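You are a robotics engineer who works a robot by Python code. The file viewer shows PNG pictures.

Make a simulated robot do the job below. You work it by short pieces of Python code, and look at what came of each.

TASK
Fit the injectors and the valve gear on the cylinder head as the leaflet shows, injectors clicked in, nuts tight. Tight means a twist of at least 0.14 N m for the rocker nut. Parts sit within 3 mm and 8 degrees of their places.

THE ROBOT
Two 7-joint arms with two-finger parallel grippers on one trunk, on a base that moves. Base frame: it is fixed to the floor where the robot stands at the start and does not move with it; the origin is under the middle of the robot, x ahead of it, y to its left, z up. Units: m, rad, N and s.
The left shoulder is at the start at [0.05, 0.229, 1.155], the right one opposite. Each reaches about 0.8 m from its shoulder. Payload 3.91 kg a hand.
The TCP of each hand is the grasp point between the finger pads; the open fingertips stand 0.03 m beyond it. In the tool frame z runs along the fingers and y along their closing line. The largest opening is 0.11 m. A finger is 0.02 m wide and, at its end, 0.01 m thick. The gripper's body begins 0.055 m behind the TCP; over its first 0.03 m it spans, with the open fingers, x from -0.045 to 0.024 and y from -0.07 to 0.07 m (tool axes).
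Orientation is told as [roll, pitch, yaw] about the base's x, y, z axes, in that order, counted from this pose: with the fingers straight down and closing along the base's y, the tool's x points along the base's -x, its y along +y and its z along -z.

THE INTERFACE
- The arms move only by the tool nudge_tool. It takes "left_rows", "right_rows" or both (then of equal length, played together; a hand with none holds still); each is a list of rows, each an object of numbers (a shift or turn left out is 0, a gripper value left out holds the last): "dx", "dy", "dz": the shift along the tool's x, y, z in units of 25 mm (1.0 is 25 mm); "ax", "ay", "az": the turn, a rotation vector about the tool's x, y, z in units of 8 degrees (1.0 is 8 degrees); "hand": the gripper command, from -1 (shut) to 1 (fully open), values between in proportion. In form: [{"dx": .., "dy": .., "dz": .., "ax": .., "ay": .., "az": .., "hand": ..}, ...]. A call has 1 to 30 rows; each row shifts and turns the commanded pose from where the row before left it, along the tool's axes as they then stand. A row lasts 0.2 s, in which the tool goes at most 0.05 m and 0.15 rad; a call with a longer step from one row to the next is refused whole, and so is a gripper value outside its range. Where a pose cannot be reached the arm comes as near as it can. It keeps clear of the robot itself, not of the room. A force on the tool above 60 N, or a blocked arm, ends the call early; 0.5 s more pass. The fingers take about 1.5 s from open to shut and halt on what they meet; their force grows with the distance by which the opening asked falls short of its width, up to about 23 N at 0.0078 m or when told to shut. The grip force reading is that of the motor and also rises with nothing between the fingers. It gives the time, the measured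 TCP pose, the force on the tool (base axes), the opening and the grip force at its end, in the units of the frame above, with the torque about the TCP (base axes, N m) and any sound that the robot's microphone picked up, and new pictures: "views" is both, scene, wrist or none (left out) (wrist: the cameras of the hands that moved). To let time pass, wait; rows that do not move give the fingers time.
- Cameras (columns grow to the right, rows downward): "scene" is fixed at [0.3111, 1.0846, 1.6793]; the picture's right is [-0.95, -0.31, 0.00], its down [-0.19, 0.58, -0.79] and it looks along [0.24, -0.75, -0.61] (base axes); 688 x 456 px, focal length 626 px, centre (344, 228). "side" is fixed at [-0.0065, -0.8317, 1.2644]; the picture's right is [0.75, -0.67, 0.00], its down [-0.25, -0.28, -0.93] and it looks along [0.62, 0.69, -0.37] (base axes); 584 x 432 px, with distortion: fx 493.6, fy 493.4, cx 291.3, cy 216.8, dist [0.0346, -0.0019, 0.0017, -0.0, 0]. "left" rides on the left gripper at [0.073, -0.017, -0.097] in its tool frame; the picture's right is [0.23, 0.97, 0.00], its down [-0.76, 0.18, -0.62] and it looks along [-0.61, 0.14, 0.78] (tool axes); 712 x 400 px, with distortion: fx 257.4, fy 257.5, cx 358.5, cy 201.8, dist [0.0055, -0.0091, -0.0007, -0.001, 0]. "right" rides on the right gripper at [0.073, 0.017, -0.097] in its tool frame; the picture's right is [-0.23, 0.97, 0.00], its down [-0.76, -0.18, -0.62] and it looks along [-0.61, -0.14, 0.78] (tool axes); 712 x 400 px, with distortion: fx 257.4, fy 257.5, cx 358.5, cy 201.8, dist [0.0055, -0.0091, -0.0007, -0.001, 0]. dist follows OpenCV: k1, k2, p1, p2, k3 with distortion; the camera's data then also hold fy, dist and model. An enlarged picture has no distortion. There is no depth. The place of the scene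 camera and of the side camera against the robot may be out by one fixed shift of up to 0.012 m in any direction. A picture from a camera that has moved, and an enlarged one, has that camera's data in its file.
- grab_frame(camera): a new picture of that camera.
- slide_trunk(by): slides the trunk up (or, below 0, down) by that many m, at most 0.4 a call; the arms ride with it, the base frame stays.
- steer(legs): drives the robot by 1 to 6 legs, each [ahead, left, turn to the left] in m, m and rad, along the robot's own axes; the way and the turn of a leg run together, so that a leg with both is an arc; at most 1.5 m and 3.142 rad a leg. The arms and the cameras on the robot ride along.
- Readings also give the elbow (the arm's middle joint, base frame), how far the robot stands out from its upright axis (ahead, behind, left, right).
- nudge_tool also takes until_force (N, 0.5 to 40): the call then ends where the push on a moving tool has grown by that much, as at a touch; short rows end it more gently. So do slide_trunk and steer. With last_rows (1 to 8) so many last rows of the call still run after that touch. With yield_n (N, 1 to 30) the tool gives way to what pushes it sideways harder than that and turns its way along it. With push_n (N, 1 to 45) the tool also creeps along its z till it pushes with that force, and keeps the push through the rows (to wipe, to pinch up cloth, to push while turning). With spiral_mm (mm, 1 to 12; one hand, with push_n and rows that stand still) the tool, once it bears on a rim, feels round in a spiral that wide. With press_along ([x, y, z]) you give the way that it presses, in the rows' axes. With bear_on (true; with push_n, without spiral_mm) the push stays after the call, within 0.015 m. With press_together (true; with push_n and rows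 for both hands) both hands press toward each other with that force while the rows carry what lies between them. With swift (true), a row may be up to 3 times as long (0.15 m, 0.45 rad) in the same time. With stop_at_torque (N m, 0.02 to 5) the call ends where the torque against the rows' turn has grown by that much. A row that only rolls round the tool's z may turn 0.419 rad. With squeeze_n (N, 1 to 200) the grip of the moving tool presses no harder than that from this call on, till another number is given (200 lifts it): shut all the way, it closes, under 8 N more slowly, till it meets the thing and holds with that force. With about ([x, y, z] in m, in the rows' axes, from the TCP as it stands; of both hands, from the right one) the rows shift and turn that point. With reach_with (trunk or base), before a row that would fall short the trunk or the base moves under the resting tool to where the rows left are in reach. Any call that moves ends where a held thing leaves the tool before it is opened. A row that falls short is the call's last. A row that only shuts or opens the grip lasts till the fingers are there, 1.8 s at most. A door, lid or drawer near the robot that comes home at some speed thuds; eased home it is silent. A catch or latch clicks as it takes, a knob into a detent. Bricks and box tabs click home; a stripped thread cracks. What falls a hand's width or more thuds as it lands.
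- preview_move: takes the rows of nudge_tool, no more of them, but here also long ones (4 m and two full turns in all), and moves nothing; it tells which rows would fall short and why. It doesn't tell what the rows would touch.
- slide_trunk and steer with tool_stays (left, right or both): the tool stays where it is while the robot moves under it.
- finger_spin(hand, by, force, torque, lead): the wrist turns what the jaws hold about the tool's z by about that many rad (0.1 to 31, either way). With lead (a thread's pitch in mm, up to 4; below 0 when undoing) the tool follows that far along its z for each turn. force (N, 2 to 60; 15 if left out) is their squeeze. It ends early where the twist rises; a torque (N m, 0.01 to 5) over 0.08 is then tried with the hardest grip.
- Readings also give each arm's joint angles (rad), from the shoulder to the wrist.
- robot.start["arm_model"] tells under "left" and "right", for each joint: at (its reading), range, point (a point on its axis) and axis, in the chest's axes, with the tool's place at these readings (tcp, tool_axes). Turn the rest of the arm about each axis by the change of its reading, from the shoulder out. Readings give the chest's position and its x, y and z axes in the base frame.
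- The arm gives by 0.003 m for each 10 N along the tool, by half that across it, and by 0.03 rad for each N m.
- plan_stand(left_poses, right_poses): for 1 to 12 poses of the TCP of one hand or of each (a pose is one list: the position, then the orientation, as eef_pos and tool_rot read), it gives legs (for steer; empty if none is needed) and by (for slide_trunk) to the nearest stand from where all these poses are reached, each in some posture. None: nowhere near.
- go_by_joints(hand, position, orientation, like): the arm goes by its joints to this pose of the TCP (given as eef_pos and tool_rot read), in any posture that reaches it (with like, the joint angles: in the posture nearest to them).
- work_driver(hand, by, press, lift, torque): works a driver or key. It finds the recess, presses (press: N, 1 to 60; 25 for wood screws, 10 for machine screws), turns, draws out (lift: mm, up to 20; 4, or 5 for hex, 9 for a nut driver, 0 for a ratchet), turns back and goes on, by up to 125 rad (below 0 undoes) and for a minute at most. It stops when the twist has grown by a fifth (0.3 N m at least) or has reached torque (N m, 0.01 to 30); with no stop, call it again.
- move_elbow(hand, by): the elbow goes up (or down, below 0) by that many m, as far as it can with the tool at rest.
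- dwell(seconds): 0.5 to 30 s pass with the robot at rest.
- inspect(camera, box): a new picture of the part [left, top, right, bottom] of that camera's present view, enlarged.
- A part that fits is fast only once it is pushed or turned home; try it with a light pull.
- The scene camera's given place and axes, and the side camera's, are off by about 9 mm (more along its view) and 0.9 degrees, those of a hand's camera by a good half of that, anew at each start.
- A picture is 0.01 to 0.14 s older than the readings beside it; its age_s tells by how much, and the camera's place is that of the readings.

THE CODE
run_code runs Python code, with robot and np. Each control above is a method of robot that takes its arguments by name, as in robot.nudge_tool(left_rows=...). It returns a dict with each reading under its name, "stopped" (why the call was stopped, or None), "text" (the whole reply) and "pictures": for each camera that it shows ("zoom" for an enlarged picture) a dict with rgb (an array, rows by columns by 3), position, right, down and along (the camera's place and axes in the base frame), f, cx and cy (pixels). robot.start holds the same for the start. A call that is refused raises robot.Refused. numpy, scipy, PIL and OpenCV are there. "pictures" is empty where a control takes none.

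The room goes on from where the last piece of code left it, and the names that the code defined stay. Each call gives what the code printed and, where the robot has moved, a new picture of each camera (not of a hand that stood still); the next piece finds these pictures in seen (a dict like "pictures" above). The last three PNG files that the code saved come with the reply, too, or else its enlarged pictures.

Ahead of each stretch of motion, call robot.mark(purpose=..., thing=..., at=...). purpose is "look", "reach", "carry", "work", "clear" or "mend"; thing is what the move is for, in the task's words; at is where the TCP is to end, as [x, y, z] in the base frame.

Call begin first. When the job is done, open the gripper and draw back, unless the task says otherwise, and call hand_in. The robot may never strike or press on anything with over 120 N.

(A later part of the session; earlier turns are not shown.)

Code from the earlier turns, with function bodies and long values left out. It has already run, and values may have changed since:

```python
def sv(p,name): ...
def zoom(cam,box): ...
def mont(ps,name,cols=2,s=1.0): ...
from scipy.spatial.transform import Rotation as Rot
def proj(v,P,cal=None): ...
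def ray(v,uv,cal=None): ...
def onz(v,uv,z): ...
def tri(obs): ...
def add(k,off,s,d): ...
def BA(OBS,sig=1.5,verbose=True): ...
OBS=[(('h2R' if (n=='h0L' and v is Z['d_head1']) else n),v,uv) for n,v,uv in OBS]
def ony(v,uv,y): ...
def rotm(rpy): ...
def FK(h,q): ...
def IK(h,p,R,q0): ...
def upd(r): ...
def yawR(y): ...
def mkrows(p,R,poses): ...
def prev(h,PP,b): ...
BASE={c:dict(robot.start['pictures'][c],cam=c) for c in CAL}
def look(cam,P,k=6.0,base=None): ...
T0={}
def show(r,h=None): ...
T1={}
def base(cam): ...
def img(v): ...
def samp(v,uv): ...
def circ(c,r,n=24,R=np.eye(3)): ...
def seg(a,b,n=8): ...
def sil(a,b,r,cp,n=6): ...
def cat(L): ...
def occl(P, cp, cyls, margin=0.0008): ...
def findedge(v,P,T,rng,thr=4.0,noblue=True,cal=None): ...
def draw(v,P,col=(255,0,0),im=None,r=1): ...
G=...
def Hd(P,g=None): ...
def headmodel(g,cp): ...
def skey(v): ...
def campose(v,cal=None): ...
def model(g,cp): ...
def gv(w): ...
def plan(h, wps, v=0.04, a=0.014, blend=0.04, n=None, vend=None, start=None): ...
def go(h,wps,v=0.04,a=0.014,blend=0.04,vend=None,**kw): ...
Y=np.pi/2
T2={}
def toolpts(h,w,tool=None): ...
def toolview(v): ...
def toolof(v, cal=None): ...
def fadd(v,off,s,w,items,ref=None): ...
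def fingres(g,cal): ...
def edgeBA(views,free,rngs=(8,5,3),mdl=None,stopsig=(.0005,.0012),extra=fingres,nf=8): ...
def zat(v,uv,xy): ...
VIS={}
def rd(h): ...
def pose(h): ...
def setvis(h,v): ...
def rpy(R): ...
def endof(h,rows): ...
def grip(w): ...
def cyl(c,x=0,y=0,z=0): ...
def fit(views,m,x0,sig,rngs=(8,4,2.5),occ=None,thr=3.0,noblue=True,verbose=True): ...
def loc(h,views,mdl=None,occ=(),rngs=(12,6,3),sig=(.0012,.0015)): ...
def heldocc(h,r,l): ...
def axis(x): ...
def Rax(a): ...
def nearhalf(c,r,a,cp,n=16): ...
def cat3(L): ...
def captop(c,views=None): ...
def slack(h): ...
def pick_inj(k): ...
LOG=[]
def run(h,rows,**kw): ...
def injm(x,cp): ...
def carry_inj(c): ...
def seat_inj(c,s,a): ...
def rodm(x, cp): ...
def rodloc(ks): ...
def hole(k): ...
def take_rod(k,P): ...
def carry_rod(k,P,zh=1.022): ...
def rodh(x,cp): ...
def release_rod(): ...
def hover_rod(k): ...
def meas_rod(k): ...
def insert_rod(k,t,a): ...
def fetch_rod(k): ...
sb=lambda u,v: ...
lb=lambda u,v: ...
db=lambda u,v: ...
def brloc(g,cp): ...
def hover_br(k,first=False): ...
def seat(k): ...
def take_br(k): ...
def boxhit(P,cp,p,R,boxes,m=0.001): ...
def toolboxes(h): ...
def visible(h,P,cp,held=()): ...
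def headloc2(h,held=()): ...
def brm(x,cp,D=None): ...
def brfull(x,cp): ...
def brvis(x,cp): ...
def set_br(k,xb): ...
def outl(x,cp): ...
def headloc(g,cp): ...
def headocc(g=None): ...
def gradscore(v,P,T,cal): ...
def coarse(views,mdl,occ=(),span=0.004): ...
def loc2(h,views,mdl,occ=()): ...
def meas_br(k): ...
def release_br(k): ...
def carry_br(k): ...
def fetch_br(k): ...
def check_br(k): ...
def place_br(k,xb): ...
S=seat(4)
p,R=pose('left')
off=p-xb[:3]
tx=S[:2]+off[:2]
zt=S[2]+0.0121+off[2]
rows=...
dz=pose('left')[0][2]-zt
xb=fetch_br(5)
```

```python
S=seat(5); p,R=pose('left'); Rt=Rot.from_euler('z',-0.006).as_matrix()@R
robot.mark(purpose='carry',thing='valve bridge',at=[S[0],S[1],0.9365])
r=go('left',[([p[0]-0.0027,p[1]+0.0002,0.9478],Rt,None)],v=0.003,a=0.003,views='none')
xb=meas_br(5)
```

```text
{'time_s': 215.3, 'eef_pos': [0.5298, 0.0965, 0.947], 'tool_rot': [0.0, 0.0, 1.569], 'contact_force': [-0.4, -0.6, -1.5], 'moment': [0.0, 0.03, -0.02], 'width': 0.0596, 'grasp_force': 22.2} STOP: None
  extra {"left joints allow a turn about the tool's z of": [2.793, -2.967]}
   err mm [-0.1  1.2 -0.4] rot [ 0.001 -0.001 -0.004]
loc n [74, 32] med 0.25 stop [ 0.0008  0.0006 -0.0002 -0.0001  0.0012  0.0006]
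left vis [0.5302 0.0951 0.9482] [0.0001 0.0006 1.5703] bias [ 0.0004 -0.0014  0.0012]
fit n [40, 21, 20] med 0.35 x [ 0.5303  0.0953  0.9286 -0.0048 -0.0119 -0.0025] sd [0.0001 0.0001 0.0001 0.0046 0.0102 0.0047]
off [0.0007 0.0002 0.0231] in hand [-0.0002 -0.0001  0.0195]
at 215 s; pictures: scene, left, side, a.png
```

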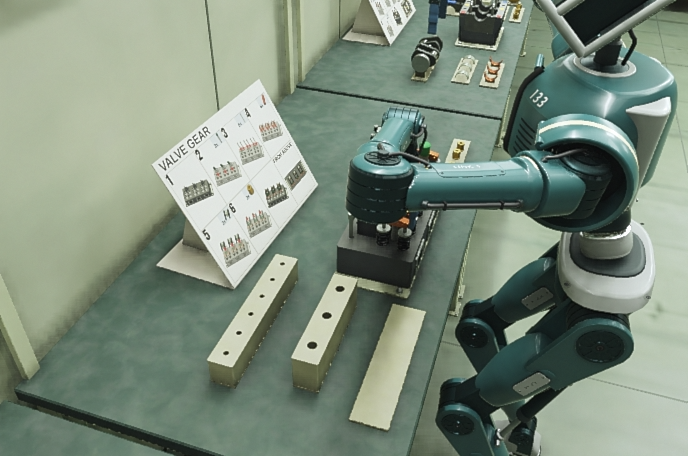

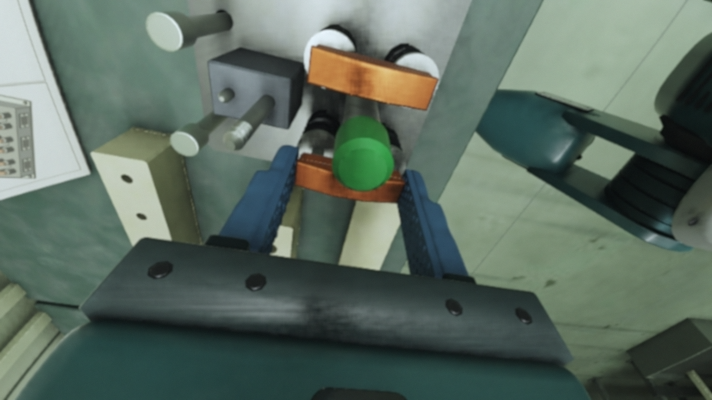

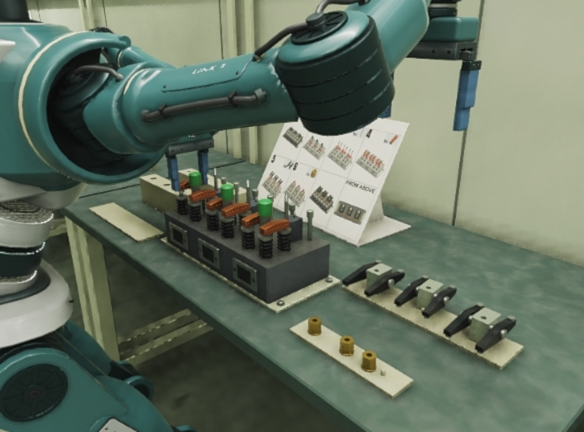

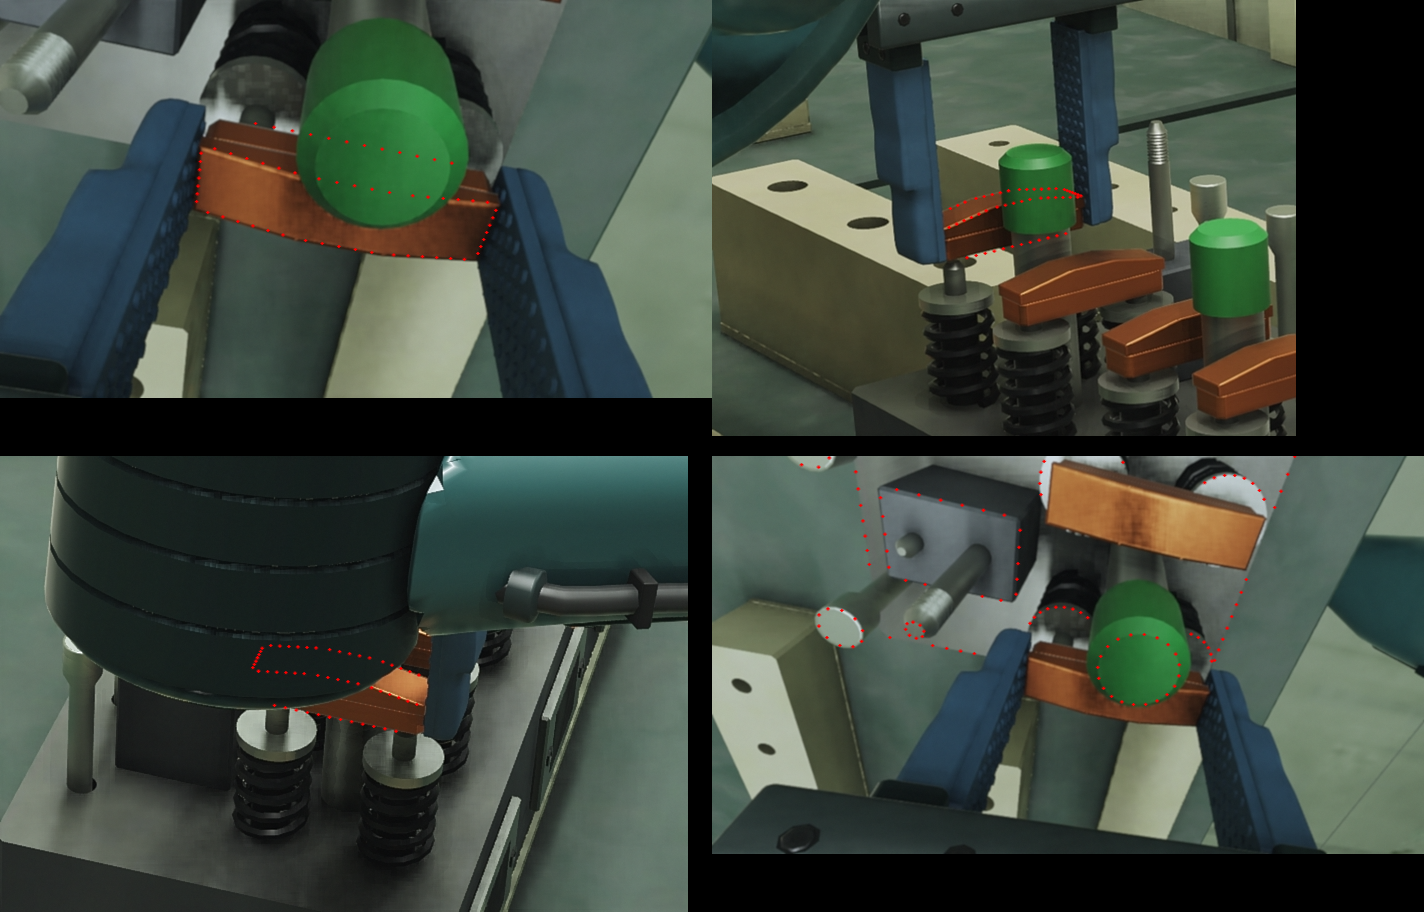

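```python
ok=place_br(5,xb); print(ok)
b=base('right')
RV={k:look('right',P_,k=6,base=b) for k,P_ in enumerate(([0.66,-0.33,0.82],[0.675,-0.43,0.82],[0.66,-0.54,0.82]))}
RS={k:look('scene',P_,k=9,base=BASE['scene']) for k,P_ in enumerate(([0.66,-0.33,0.82],[0.675,-0.43,0.82],[0.66,-0.54,0.82]))}
mont([RV[0],RV[1],RV[2],T0['side','rk2']],'a.png',2,1.2)
mont([T0['scene','rk1'],T1['right','rk1']],'b.png',2,1.2)
```

```text
{'time_s': 217.2, 'eef_pos': [0.53, 0.0947, 0.9356], 'tool_rot': [0.0, 0.0, 1.569], 'contact_force': [-0.5, 0.2, -0.3], 'moment': [0.0, -0.01, 0.01], 'width': 0.0596, 'grasp_force': 23.2} STOP: stopped in row 7 (left hand): the force on the tool changed by as much as was asked; the commanded pose now lies on the row's line, as far along as the tool got
  extra {"left joints allow a turn about the tool's z of": [2.967, -2.967], 'stopped in row 7 (left hand)': "the force on the tool changed by as much as was asked; the commanded pose now lies on the row's line, as far along as the tool got"}
   err mm [ 0.9 -1.6  5. ] rot [-0. -0.  0.]
depth err -0.0010310843730100272
fit n [18, 31] med 0.2 x [ 0.5294  0.095   0.9174  0.0025 -0.0054 -0.0068] sd [0.0003 0.0001 0.0001 0.0071 0.0093 0.0062]
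seat 5 [-0.0002 -0.0002 -0.0002]
True
at 217 s; pictures: scene, left, side, c.png, a.png, b.png
```

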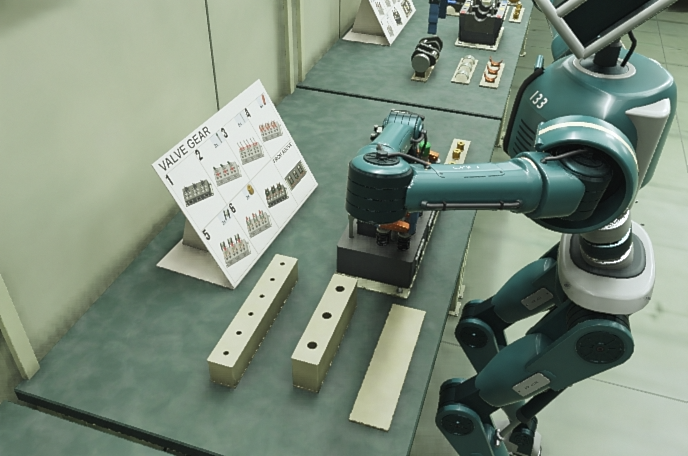

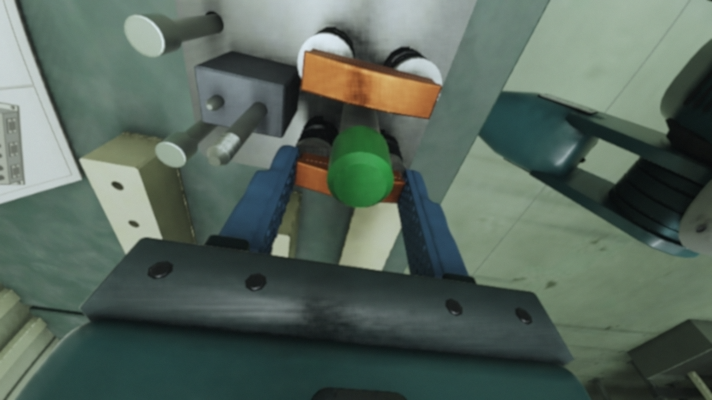

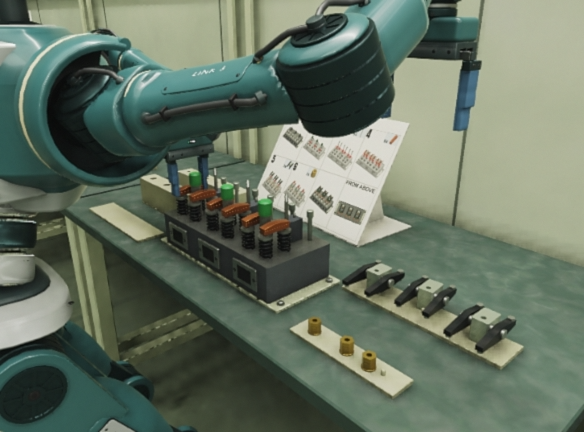

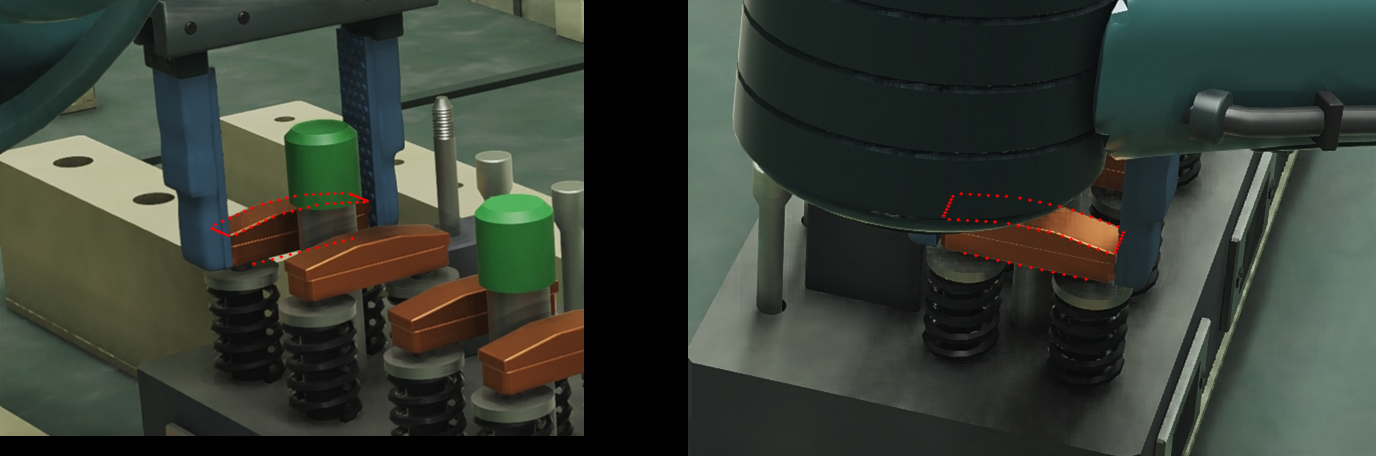

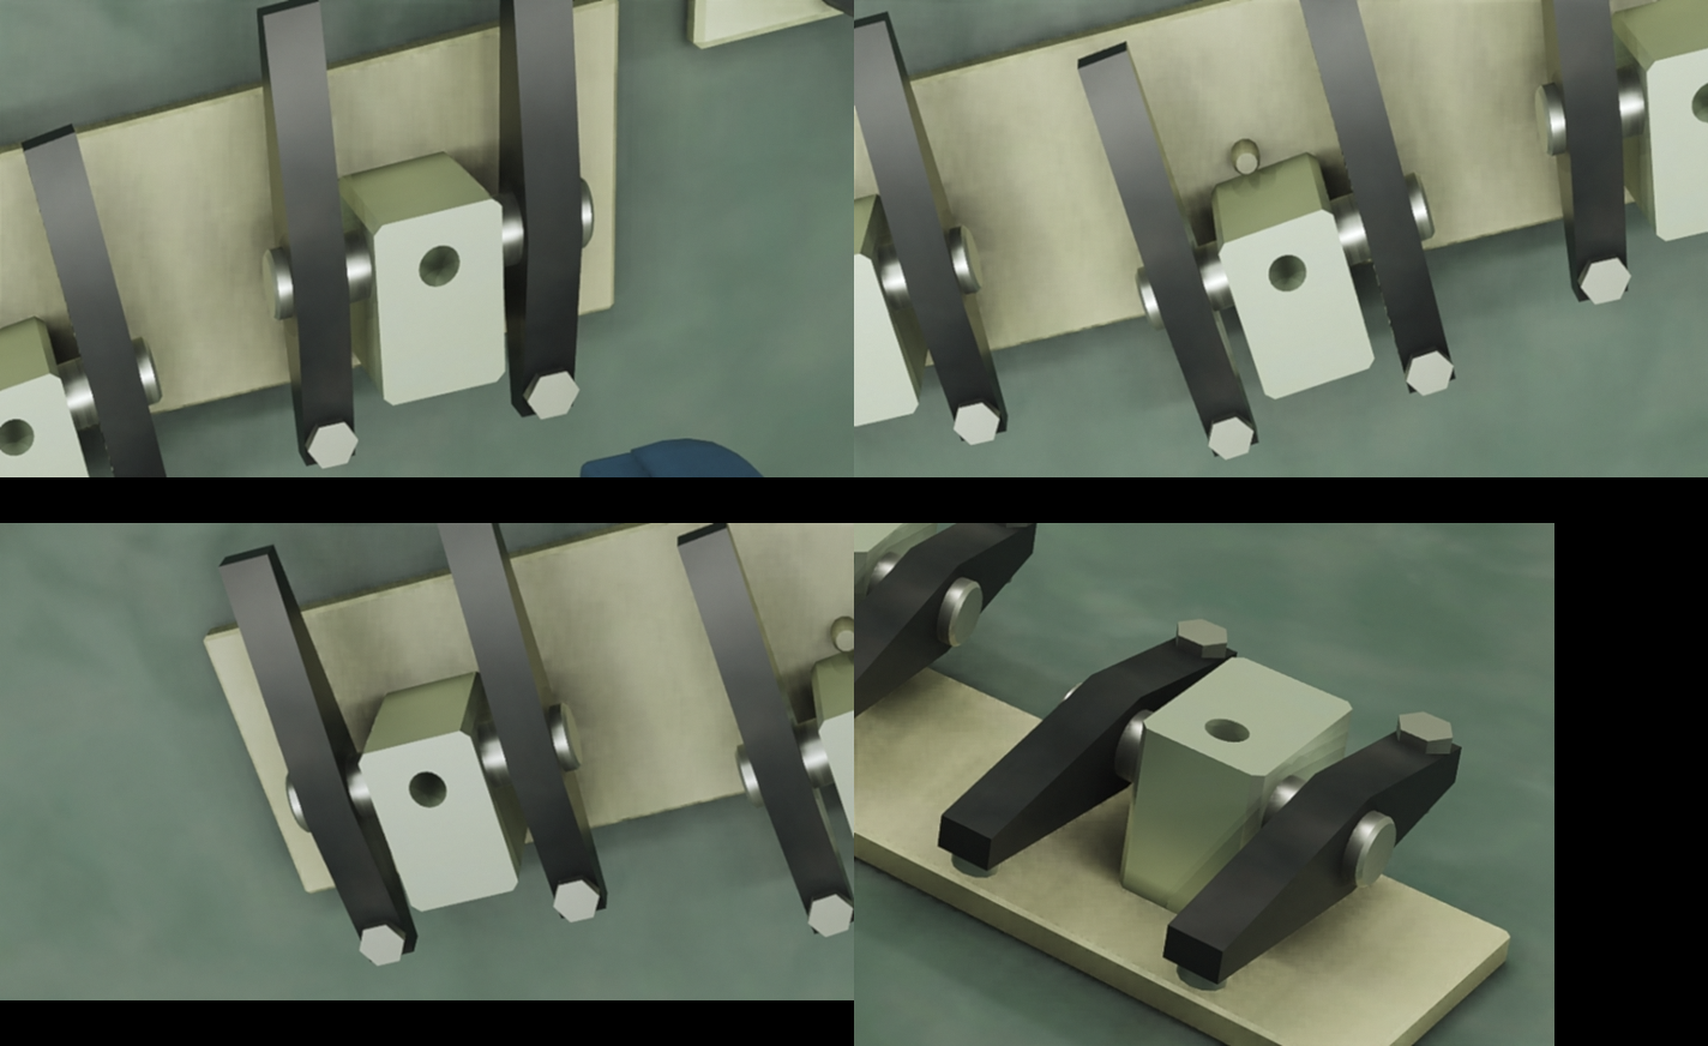

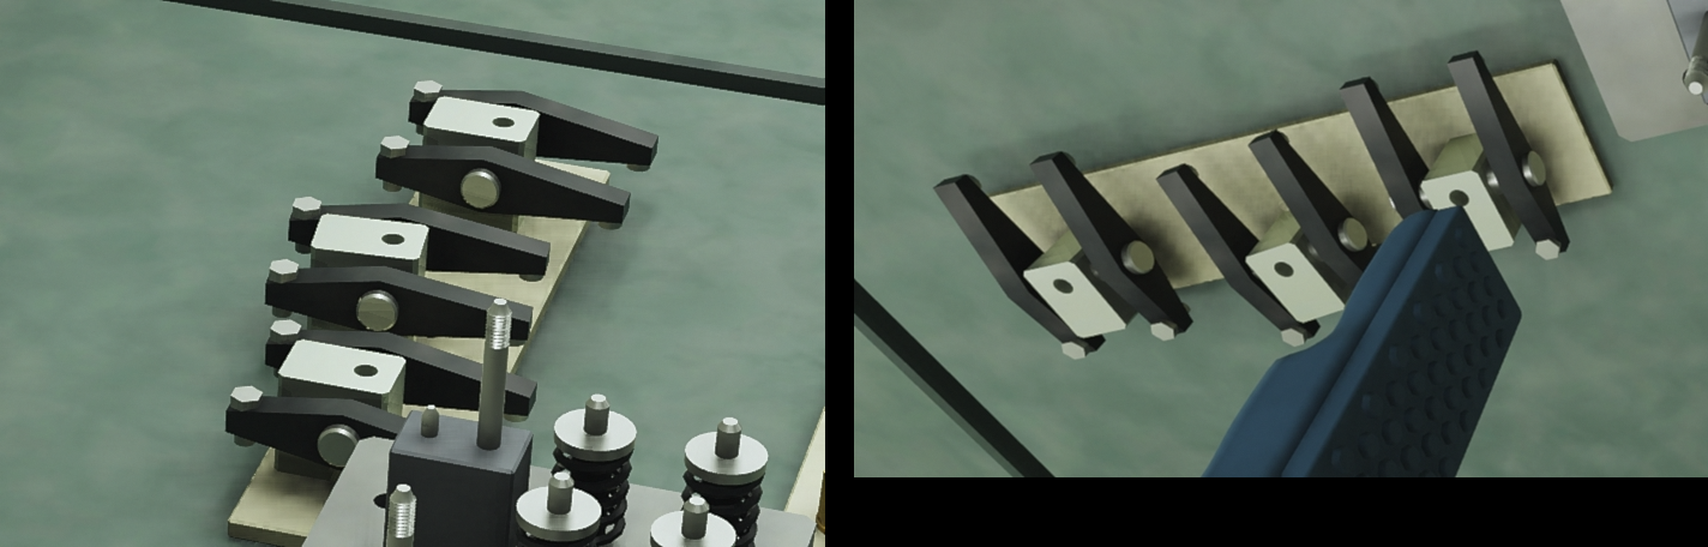

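```python
sd=lambda u,v:(T0['side','rk2'],((u-854)/1.2,(v-523)/1.2)); rv=lambda u,v:(RV[2],(u/1.2,(v-523)/1.2))
o=tri([sd(1227,730),rv(427,789)]); print('hole',o)
print('nose',tri([sd(1222,952),rv(221,566)])-o,tri([sd(1165,925),rv(272,555)])-o,'hex',tri([sd(1425,725),rv(382,945)])-o,tri([sd(1202,631),rv(576,901)])-o)
print('block bottom',zat(*sd(1123,884),onz(*sd(1145,719),o[2])[:2])-o,'foot',zat(*sd(1200,982),(o+[-0.052,-0.026,0])[:2])-o)
RD=dict(x0=-0.012,x1=0.030,w=0.014,hr=0.0046,hx=0.038,hz=-0.002,nx=-0.058,nz=-0.017,aw=0.006)
def rkm(x,cp,D=None):
    D=D or RD; x0,x1,w,hr,hx,hz,nx,nz,aw=[D[k] for k in RD]
    R=Rot.from_rotvec([x[4],x[5],0]).as_matrix()@Rot.from_euler('z',x[3]).as_matrix(); c=np.array(x[:3])
    L=[circ([0,0,0],hr,20),seg([x0,-w,0],[x0,w,0],8),seg([x1,-w,0],[x1,w,0],8)]
    for s in(-1,1):
        L+=[seg([x0,s*w,0],[x1,s*w,0],12),circ([hx,s*0.026,hz],0.0055,12),seg([nx,s*0.026-aw,nz],[nx,s*0.026+aw,nz],4)]
        for q in(-1,1): L.append(seg([nx,s*0.026+q*aw,nz],[-0.01,s*0.026+q*aw,nz+(-0.01-nx)*D.get('sl',SL[0])],8))
    P,T=cat(L); return c+P@R.T,T@R.T
SL=[0.26]
rviews=lambda k:[RV[k],T0['side','rk%d'%k],T0['scene','rk1'],T1['right','rk%d'%k]]
RK=[]
for k in range(3):
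    o=tri([(v,uv) for m,v,uv in OBS if m=='rk%d'%k])
    def mm(x,cp):
        D=dict(zip(RD,x[6:15])); D['sl']=x[15]; return rkm(x,cp,D)
    x=fit(rviews(k),mm,[*o,(0,0.05,-0.06)[k],0,0]+list(RD.values())+SL,[.002,.002,.001,.06,1e-4,1e-4]+[.002]*9+[.05],rngs=(10,6,3,2)); RK.append(x)
mont([draw(v,mm(RK[k],None)[0]) for k,v in ((0,RV[0]),(1,RV[1]),(2,RV[2]),(2,T0['side','rk2']))],'a.png',2,1.2)
```

```text
hole [ 0.6639 -0.5399  0.8279]
nose [-0.0578 -0.0316 -0.0116] [-0.0574 -0.0192 -0.012 ] hex [ 0.0382 -0.0258 -0.003 ] [ 0.0382  0.0262 -0.003 ]
block bottom [-0.0093  0.0136 -0.0423] foot [-0.0522 -0.0255 -0.0251]
fit n [28, 117, 109, 98] med 0.19 x [ 0.6623 -0.3303  0.8287 -0.0012 -0.      0.     -0.0121  0.0301  0.0141  0.0043  0.038  -0.003  -0.0595 -0.0114  0.006   0.1749] sd [0.0001 0.     0.0001 0.0013 0.0001 0.0001 0.0001 0.0002 0.0001 0.0001 0.0002 0.0001 0.0003 0.0002 0.0001 0.0053]
fit n [69, 101, 108, 90] med 0.3 x [ 0.6789 -0.4305  0.8286  0.1019 -0.     -0.     -0.0121  0.0302  0.0141  0.0043  0.038  -0.003  -0.0576 -0.0191  0.0061  0.3872] sd [0.0001 0.     0.0001 0.0014 0.0001 0.0001 0.0002 0.0002 0.0001 0.0001 0.0002 0.0001 0.0002 0.0002 0.0001 0.0081]
fit n [55, 100, 102, 102] med 0.3 x [ 0.6623 -0.54    0.8286 -0.0016 -0.     -0.     -0.0122  0.0301  0.0141  0.0044  0.0379 -0.003  -0.0578 -0.019   0.0065  0.3856] sd [0.0001 0.     0.0001 0.0016 0.0001 0.0001 0.0001 0.0002 0.     0.0001 0.0002 0.0001 0.0002 0.0002 0.0001 0.0082]
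at 217 s; pictures: a.png
```

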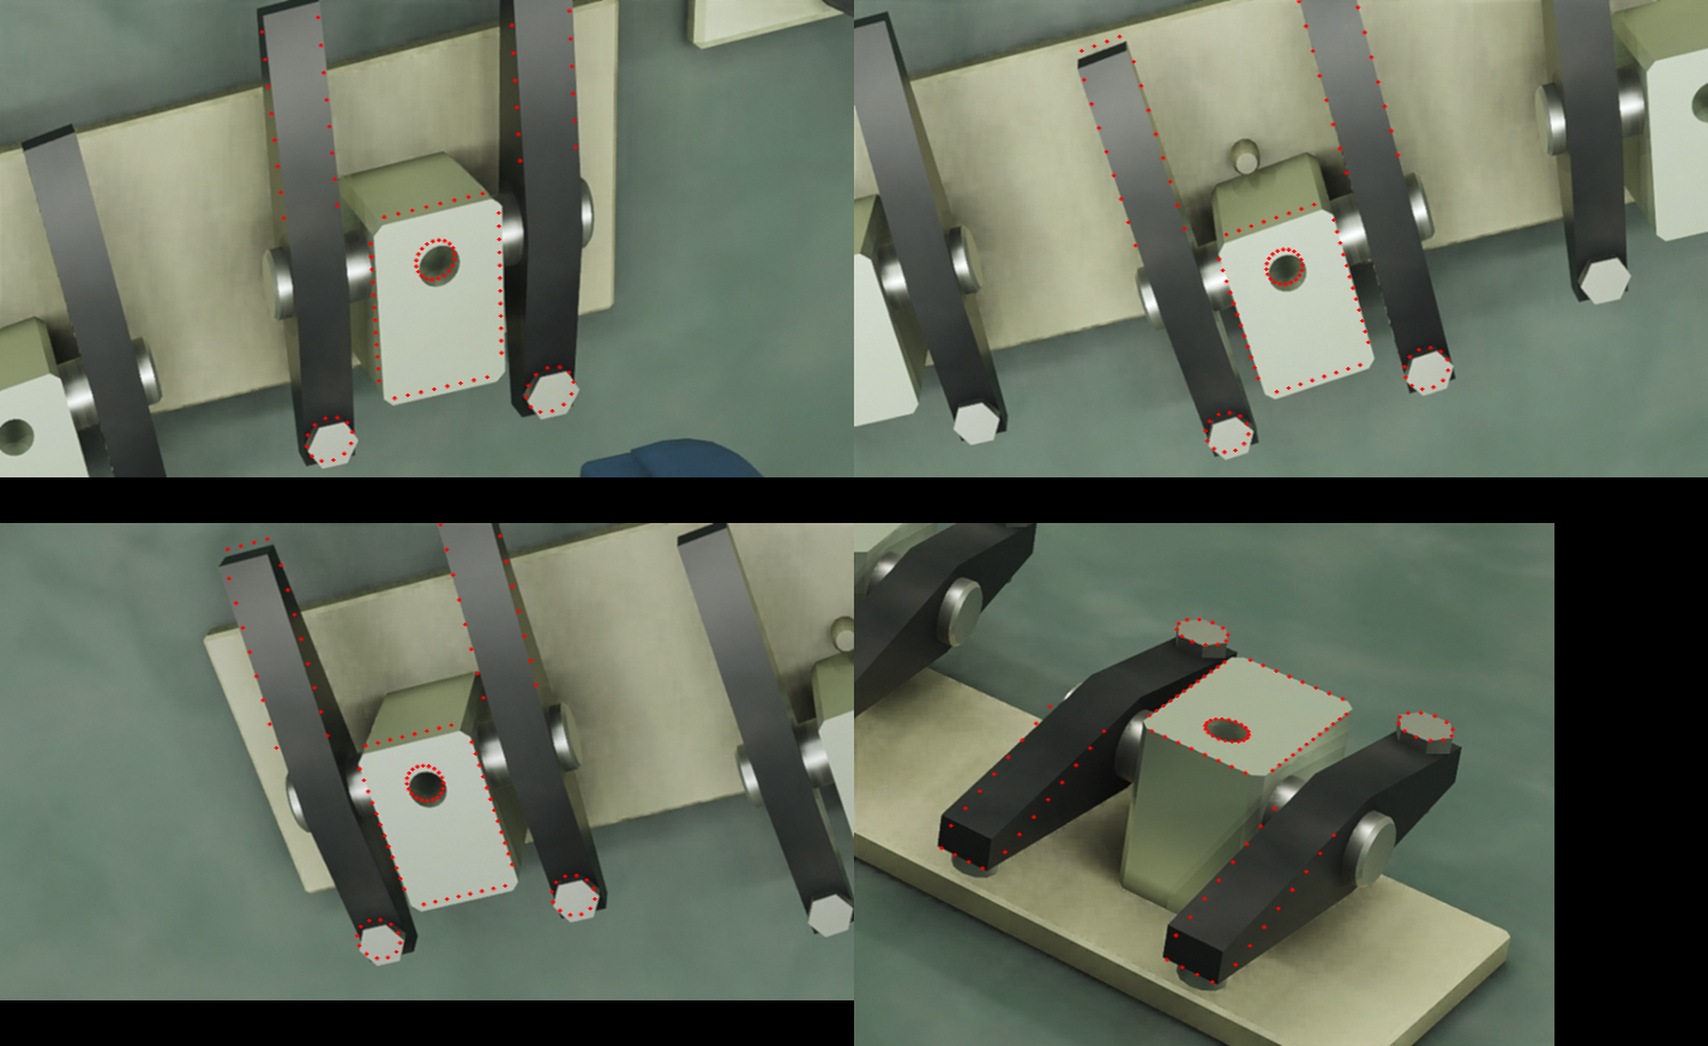

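```python
RD.update(x0=-0.0121,x1=0.0301,w=0.0141,hr=0.0044,hx=0.038,hz=-0.003,nx=-0.058,nz=-0.0118,aw=0.006); SL[0]=0.18
RK=[fit([T0['side','rk%d'%k],T0['scene','rk1'],T1['right','rk%d'%k],T2['right','rk%d'%k]],rkm,RK[k][:6],[.002,.002,.001,.03,1e-4,1e-4],rngs=(5,3,2)) for k in range(3)]
def rkgrip(k): x=RK[k]; return np.array([x[0]+0.009*np.cos(x[3]),x[1]+0.009*np.sin(x[3]),x[2]+0.005]),-Y+x[3]
release_br(5)
VIS.pop('right',None)
p,R=pose('left'); Pg,yw=rkgrip(0)
wl=[([p[0],p[1],1.005],None,None),([0.52,0.45,0.99],None,None)]; wr=[([Pg[0],Pg[1]-0.01,0.96],yw,0.062),([Pg[0],Pg[1],0.876],yw,0.062)]
n=max(len(plan('left',wl,blend=0.025,a=0.011)),len(plan('right',wr,a=0.011)))
lr,rr=plan('left',wl,blend=0.025,a=0.011,n=n),plan('right',wr,a=0.011,n=n); t=robot.preview_move(left_rows=lr,right_rows=rr)['text']; print(n,t); assert 'every row' in t
robot.mark(purpose='reach',thing='rocker set',at=list(Pg))
r=upd(robot.nudge_tool(left_rows=lr,right_rows=rr,views='none')); show(r); VIS.clear()
LEFTR=[0,1,2]
def rkloc(g,cp):
    P,T=cat([rkm(RK[k],cp) for k in LEFTR]); return P,T,~boxhit(P,cp,*pose('right'),toolboxes('right'))
def loc_rk(k):
    x=RK[k]; v=look('right',[x[0]-0.005,x[1]-0.01,0.825],k=2.0); loc2('right',[v],rkloc)
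    P,T,ok=rkloc(G,campose(v)[0]); mont([draw(v,P[ok])],'b.png',1,1.3)
loc_rk(0)
```

```text
fit n [123, 109, 101, 118] med 0.24 x [ 0.6623 -0.3304  0.8287 -0.0005 -0.      0.    ] sd [0.     0.     0.     0.0012 0.0001 0.0001]
fit n [121, 124, 110, 123] med 0.3 x [ 0.6788 -0.4308  0.8288  0.1082 -0.      0.    ] sd [0.     0.     0.     0.0012 0.0001 0.0001]
fit n [116, 124, 123, 122] med 0.34 x [ 0.6621 -0.5403  0.8288  0.0023 -0.      0.    ] sd [0.     0.     0.     0.0012 0.0001 0.0001]
{'time_s': 217.7, 'eef_pos': [0.53, 0.0947, 0.9355], 'tool_rot': [0.0, 0.0, 1.569], 'contact_force': [-0.2, -0.3, -0.6], 'moment': [0.0, 0.0, 0.02], 'width': 0.0718, 'grasp_force': 0.1} STOP: None
  extra {'left_mean force': [0.12, 0.29, -0.15], 'right_mean force': [0.21, -0.26, -0.18], "left joints allow a turn about the tool's z of": [2.967, -2.967]}
   err mm [ 0.   0.  -0.1] rot [0. 0. 0.]
18 every row is in reach
{'time_s': 221.8, 'left_eef_pos': [0.518, 0.4507, 0.9908], 'left_tool_rot': [0.0, 0.0, 1.569], 'left_contact_force': [0.3, 0.2, -0.8], 'left_moment': [0.02, -0.03, 0.01], 'left_width': 0.0718, 'left_grasp_force': 0.1, 'right_eef_pos': [0.6715, -0.3291, 0.8747], 'right_tool_rot': [-0.001, 0.001, -1.575], 'right_contact_force': [0.5, 0.2, -0.3], 'right_moment': [-0.01, 0.02, 0.0], 'right_width': 0.0618, 'right_grasp_force': 0.0} STOP: None
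  extra {"left joints allow a turn about the tool's z of": [1.745, -4.189], "right joints allow a turn about the tool's z of": [3.84, -1.92]}
loc n [137] med 0.23 stop [0.0013 0.0003 0.0007 0.0008 0.0005 0.0019]
right vis [ 0.6721 -0.3301  0.8749] [-0.0024  0.0001 -1.5741] bias [ 0.0006 -0.001   0.0002]
at 222 s; pictures: scene, right, left, side, b.png
```

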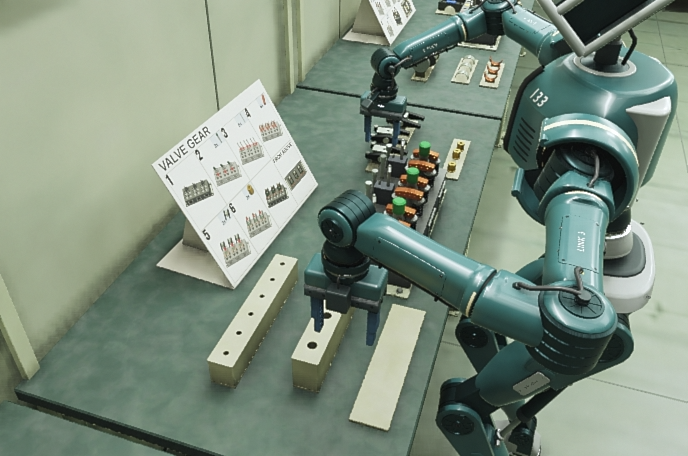

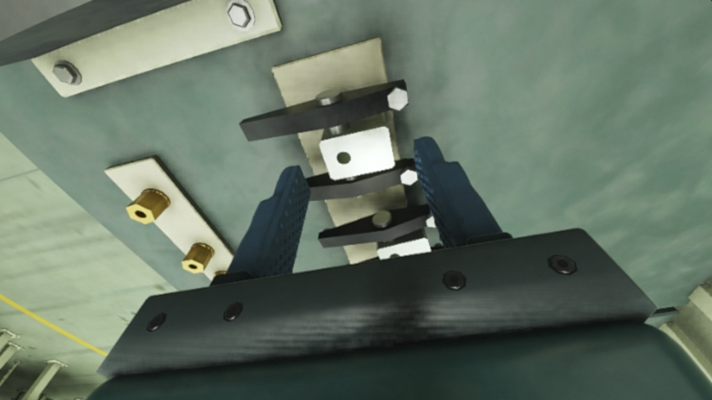

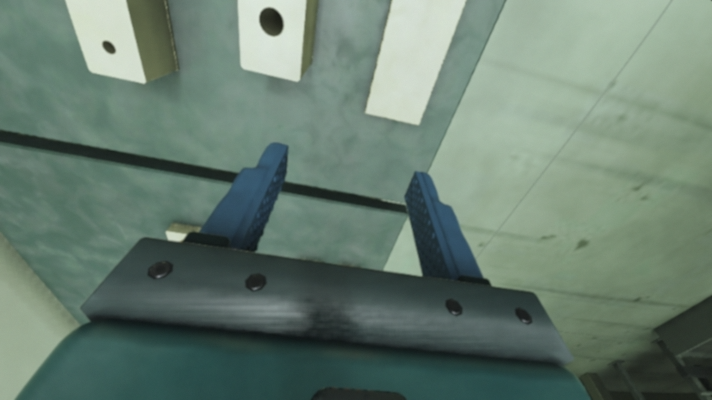

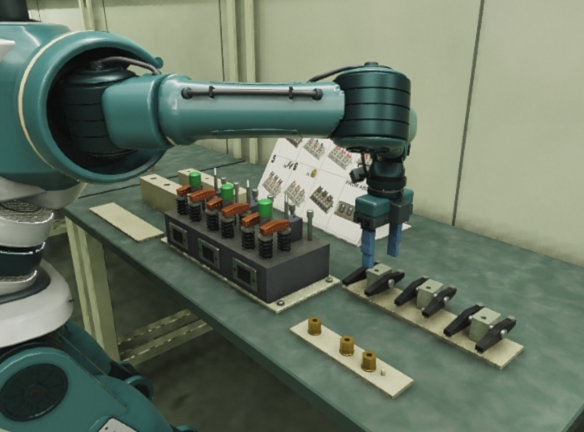

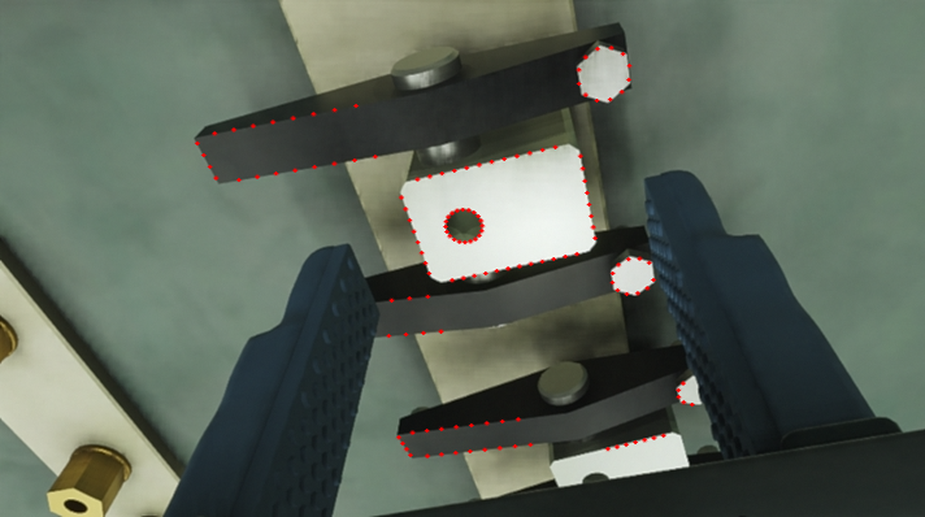

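```python
NV=[look('right',[0.484,-0.35,0.80],k=6),look('right',[0.484,-0.43,0.80],k=6)]
def turn_to(h,yw):
    R=pose(h)[1]; return Rot.from_euler('z',(yw-rpy(R)[2]+np.pi)%(2*np.pi)-np.pi).as_matrix()@R
def take_rk(k):
    Pg,yw=rkgrip(k); Rt=turn_to('right',yw)
    r=run('right',plan('right',[([Pg[0],Pg[1],0.86],Rt,0.056),(Pg,Rt,0.056)],v=0.015,a=0.008)+[{}]+grip(0),views='none')
    assert 0.039<r['right_width']<0.045; LEFTR.remove(k)
def rkseat(c): return cyl(c,0.052,0,0.087)
def carry_rk(c):
    S=rkseat(c); p,R=pose('right'); Rt=turn_to('right',-Y+G['yaw']); T=S+[0.009,0,0]
    robot.mark(purpose='carry',thing='rocker set',at=[T[0],T[1],S[2]+0.005])
    rows=plan('right',[([p[0],p[1],0.93],None,None),([p[0]-0.03,max(p[1],-0.33),1.035],Rt,None),([T[0],T[1],1.035],Rt,None),([T[0],T[1],1.014],Rt,None)],blend=[0.05,0.05,0.018],v=0.036,a=0.009)
    t=robot.preview_move(right_rows=rows)['text']; assert 'every row' in t,t
    run('right',rows,views='none')
HR=[([-.015,-.022,0.004],[.015,.022,.047]),([-.033,-.068,0.006],[-.019,.036,.03]),([.019,-.068,0.006],[.033,.036,.03]),([-.037,-.016,.008],[.037,.002,.027])]
def rkvis(x,cp):
    P,T=rkm(x,cp); return P,T,visible('right',P,cp)
def meas_rk(c,z=None):
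    S=rkseat(c); b=base('right'); p,R=pose('right')
    va=look('right',[S[0]-0.01,S[1]+0.0,0.915],k=1.7,base=b); vb_=look('right',p+[-0.012,0,-0.005],k=2.2,base=b)
    vs=[look('side',[S[0],S[1],p[2]-0.035],base=BASE['side']),look('scene',[S[0],S[1],p[2]-0.035],base=BASE['scene'])]
    loc2('right',[va],headloc2('right',HR)); p,R=pose('right')
    x=fit([vb_]+vs,rkvis,[*(p+R@[0,-0.009,0.005]),rpy(R)[2]+Y,0,0],[.002,.002,.002,.02,.02,.02],rngs=(8,4,2),occ=headocc())
    Rk=Rot.from_rotvec([x[4],x[5],0]).as_matrix()@Rot.from_euler('z',x[3]).as_matrix()
    print('top off',x[:3]-S,'bottom off',x[:3]+Rk@[0,0,-0.042]-S,'in hand',R.T@(x[:3]-p)); ims=[]
    for vv in [vb_]+vs:
        P_,T_,ok=rkvis(x,campose(vv)[0]); ims.append(draw(vv,P_[ok]))
    P_,T_,ok=headloc2('right',HR)(G,campose(va)[0]); ok&=~occl(P_,campose(va)[0],headocc()); mont(ims+[draw(va,P_[ok])],'a.png',2,1.15); return x,Rk
take_rk(0); carry_rk(2); xk,Rk=meas_rk(2); print('cmd vs vis',(pose('right')[0]-LOG[-1][2][0])*1000)
```

```text
{'time_s': 224.0, 'eef_pos': [0.6719, -0.3308, 0.8352], 'tool_rot': [-0.001, 0.001, -1.565], 'contact_force': [0.0, 0.4, 0.6], 'moment': [0.03, 0.06, 0.01], 'width': 0.042, 'grasp_force': 22.6} STOP: None
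  extra {'left_mean force': [0.08, -0.16, -0.08], 'right_mean force': [-0.09, -0.29, 0.14], "right joints allow a turn about the tool's z of": [3.84, -1.92]}
   err mm [ 1.2 -1.4  1.7] rot [0.    0.    0.007]
{'time_s': 228.7, 'eef_pos': [0.5885, 0.0677, 1.0168], 'tool_rot': [-0.001, 0.001, -1.565], 'contact_force': [-0.4, 0.0, -4.5], 'moment': [-0.01, -0.02, 0.01], 'width': 0.042, 'grasp_force': 23.1} STOP: None
  extra {"right joints allow a turn about the tool's z of": [3.665, -2.793]}
   err mm [-1.6 -2.5  3. ] rot [0.    0.    0.007]
loc n [79] med 0.11 stop [0.     0.0005 0.001  0.0006 0.0003 0.0008]
right vis [0.5891 0.0666 1.0153] [-0.0026 -0.0016 -1.5645] bias [ 0.0006 -0.0011 -0.0015]
fit n [81, 98, 102] med 0.38 x [ 0.58    0.0674  1.0098 -0.0003 -0.0007  0.0093] sd [0.     0.     0.     0.0015 0.0017 0.0012]
top off [-0.0016 -0.0017  0.0632] bottom off [-0.002  -0.0017  0.0212] in hand [ 0.0009 -0.0091  0.0055]
cmd vs vis [-1.4779 -2.5587  1.3057]
at 229 s; pictures: scene, right, side, a.png
```

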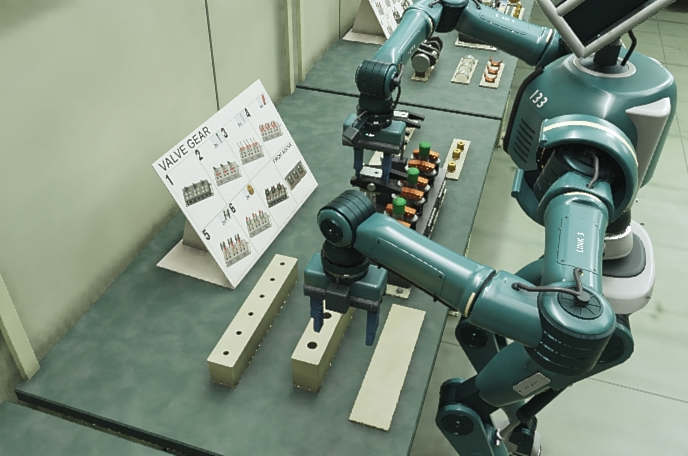

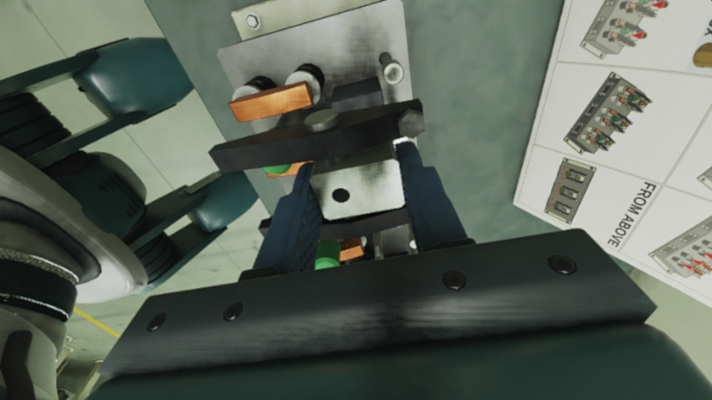

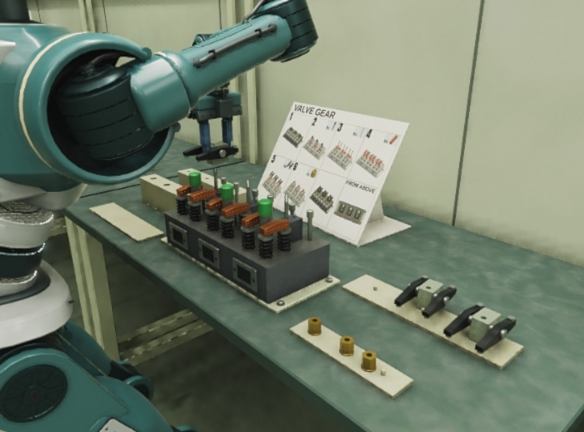

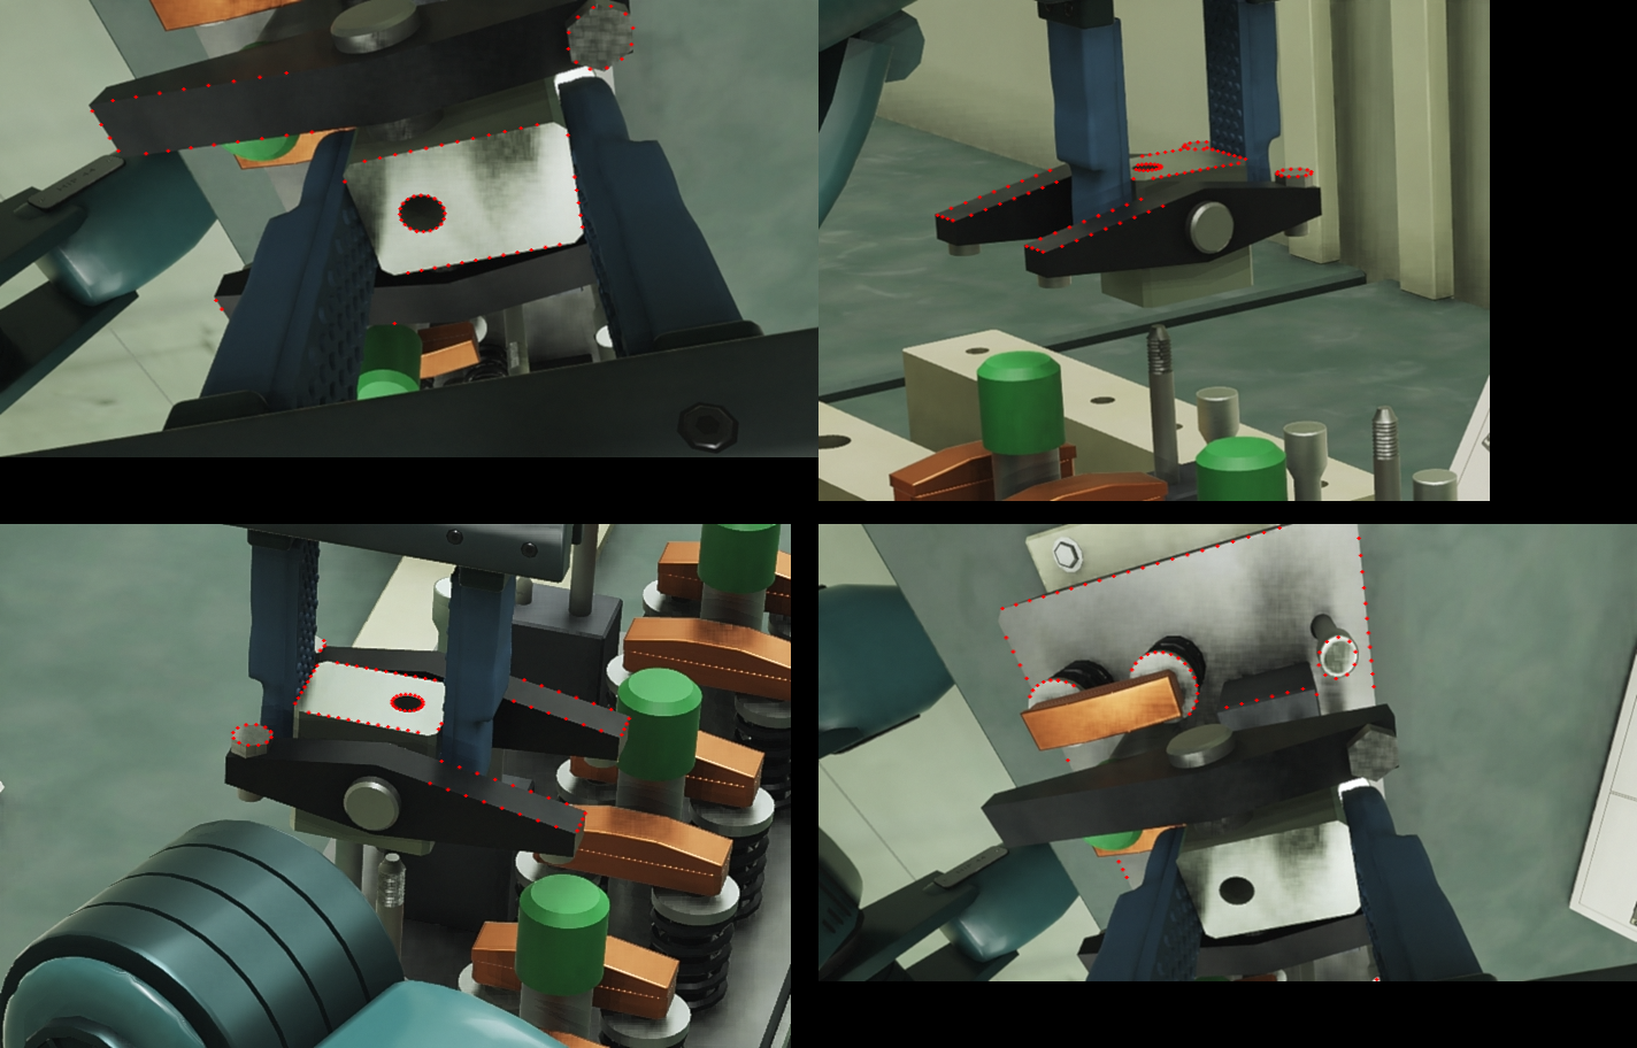

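```python
def align_rk(c,x,Rk,gain=0.8,gap=0.003):
    S=rkseat(c); p,R=pose('right'); bot=x[:3]+Rk@[0,0,-0.042]
    w=-np.array([x[4],x[5],x[3]-G['yaw']]); w=np.where(np.abs(w)>0.005,w*0.7,0); Q=Rot.from_rotvec(w).as_matrix()
    tb=np.array([*(bot[:2]+gain*(S[:2]-bot[:2])),G['z']+0.098+gap]); pt=tb+Q@(p-bot)
    return go('right',[(pt,Q@R,None)],v=0.004,a=0.003,views='none')
align_rk(2,xk,Rk); xk,Rk=meas_rk(2)
```

```text
{'time_s': 229.6, 'eef_pos': [0.5921, 0.0693, 1.0087], 'tool_rot': [0.008, 0.003, -1.565], 'contact_force': [0.2, 0.1, -5.1], 'moment': [0.01, -0.02, -0.01], 'width': 0.042, 'grasp_force': 23.4} STOP: None
  extra {"right joints allow a turn about the tool's z of": [3.665, -2.793]}
   err mm [ 2.3  0.2 -0.9] rot [ 0.002 -0.002  0.   ]
loc n [72] med 0.17 stop [ 0.001   0.0011  0.0028 -0.0001  0.0004  0.0008]
right vis [0.5916 0.0686 1.007 ] [ 0.0059 -0.0013 -1.5651] bias [-0.0005 -0.0007 -0.0017]
fit n [74, 96, 101] med 0.45 x [ 0.5826  0.07    1.0021 -0.0048  0.0005  0.0036] sd [0.0001 0.0001 0.     0.0019 0.0017 0.0013]
top off [0.001  0.0008 0.0555] bottom off [0.0008 0.0009 0.0136] in hand [ 0.0014 -0.0091  0.0048]
at 230 s; pictures: scene, right, side, a.png
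```

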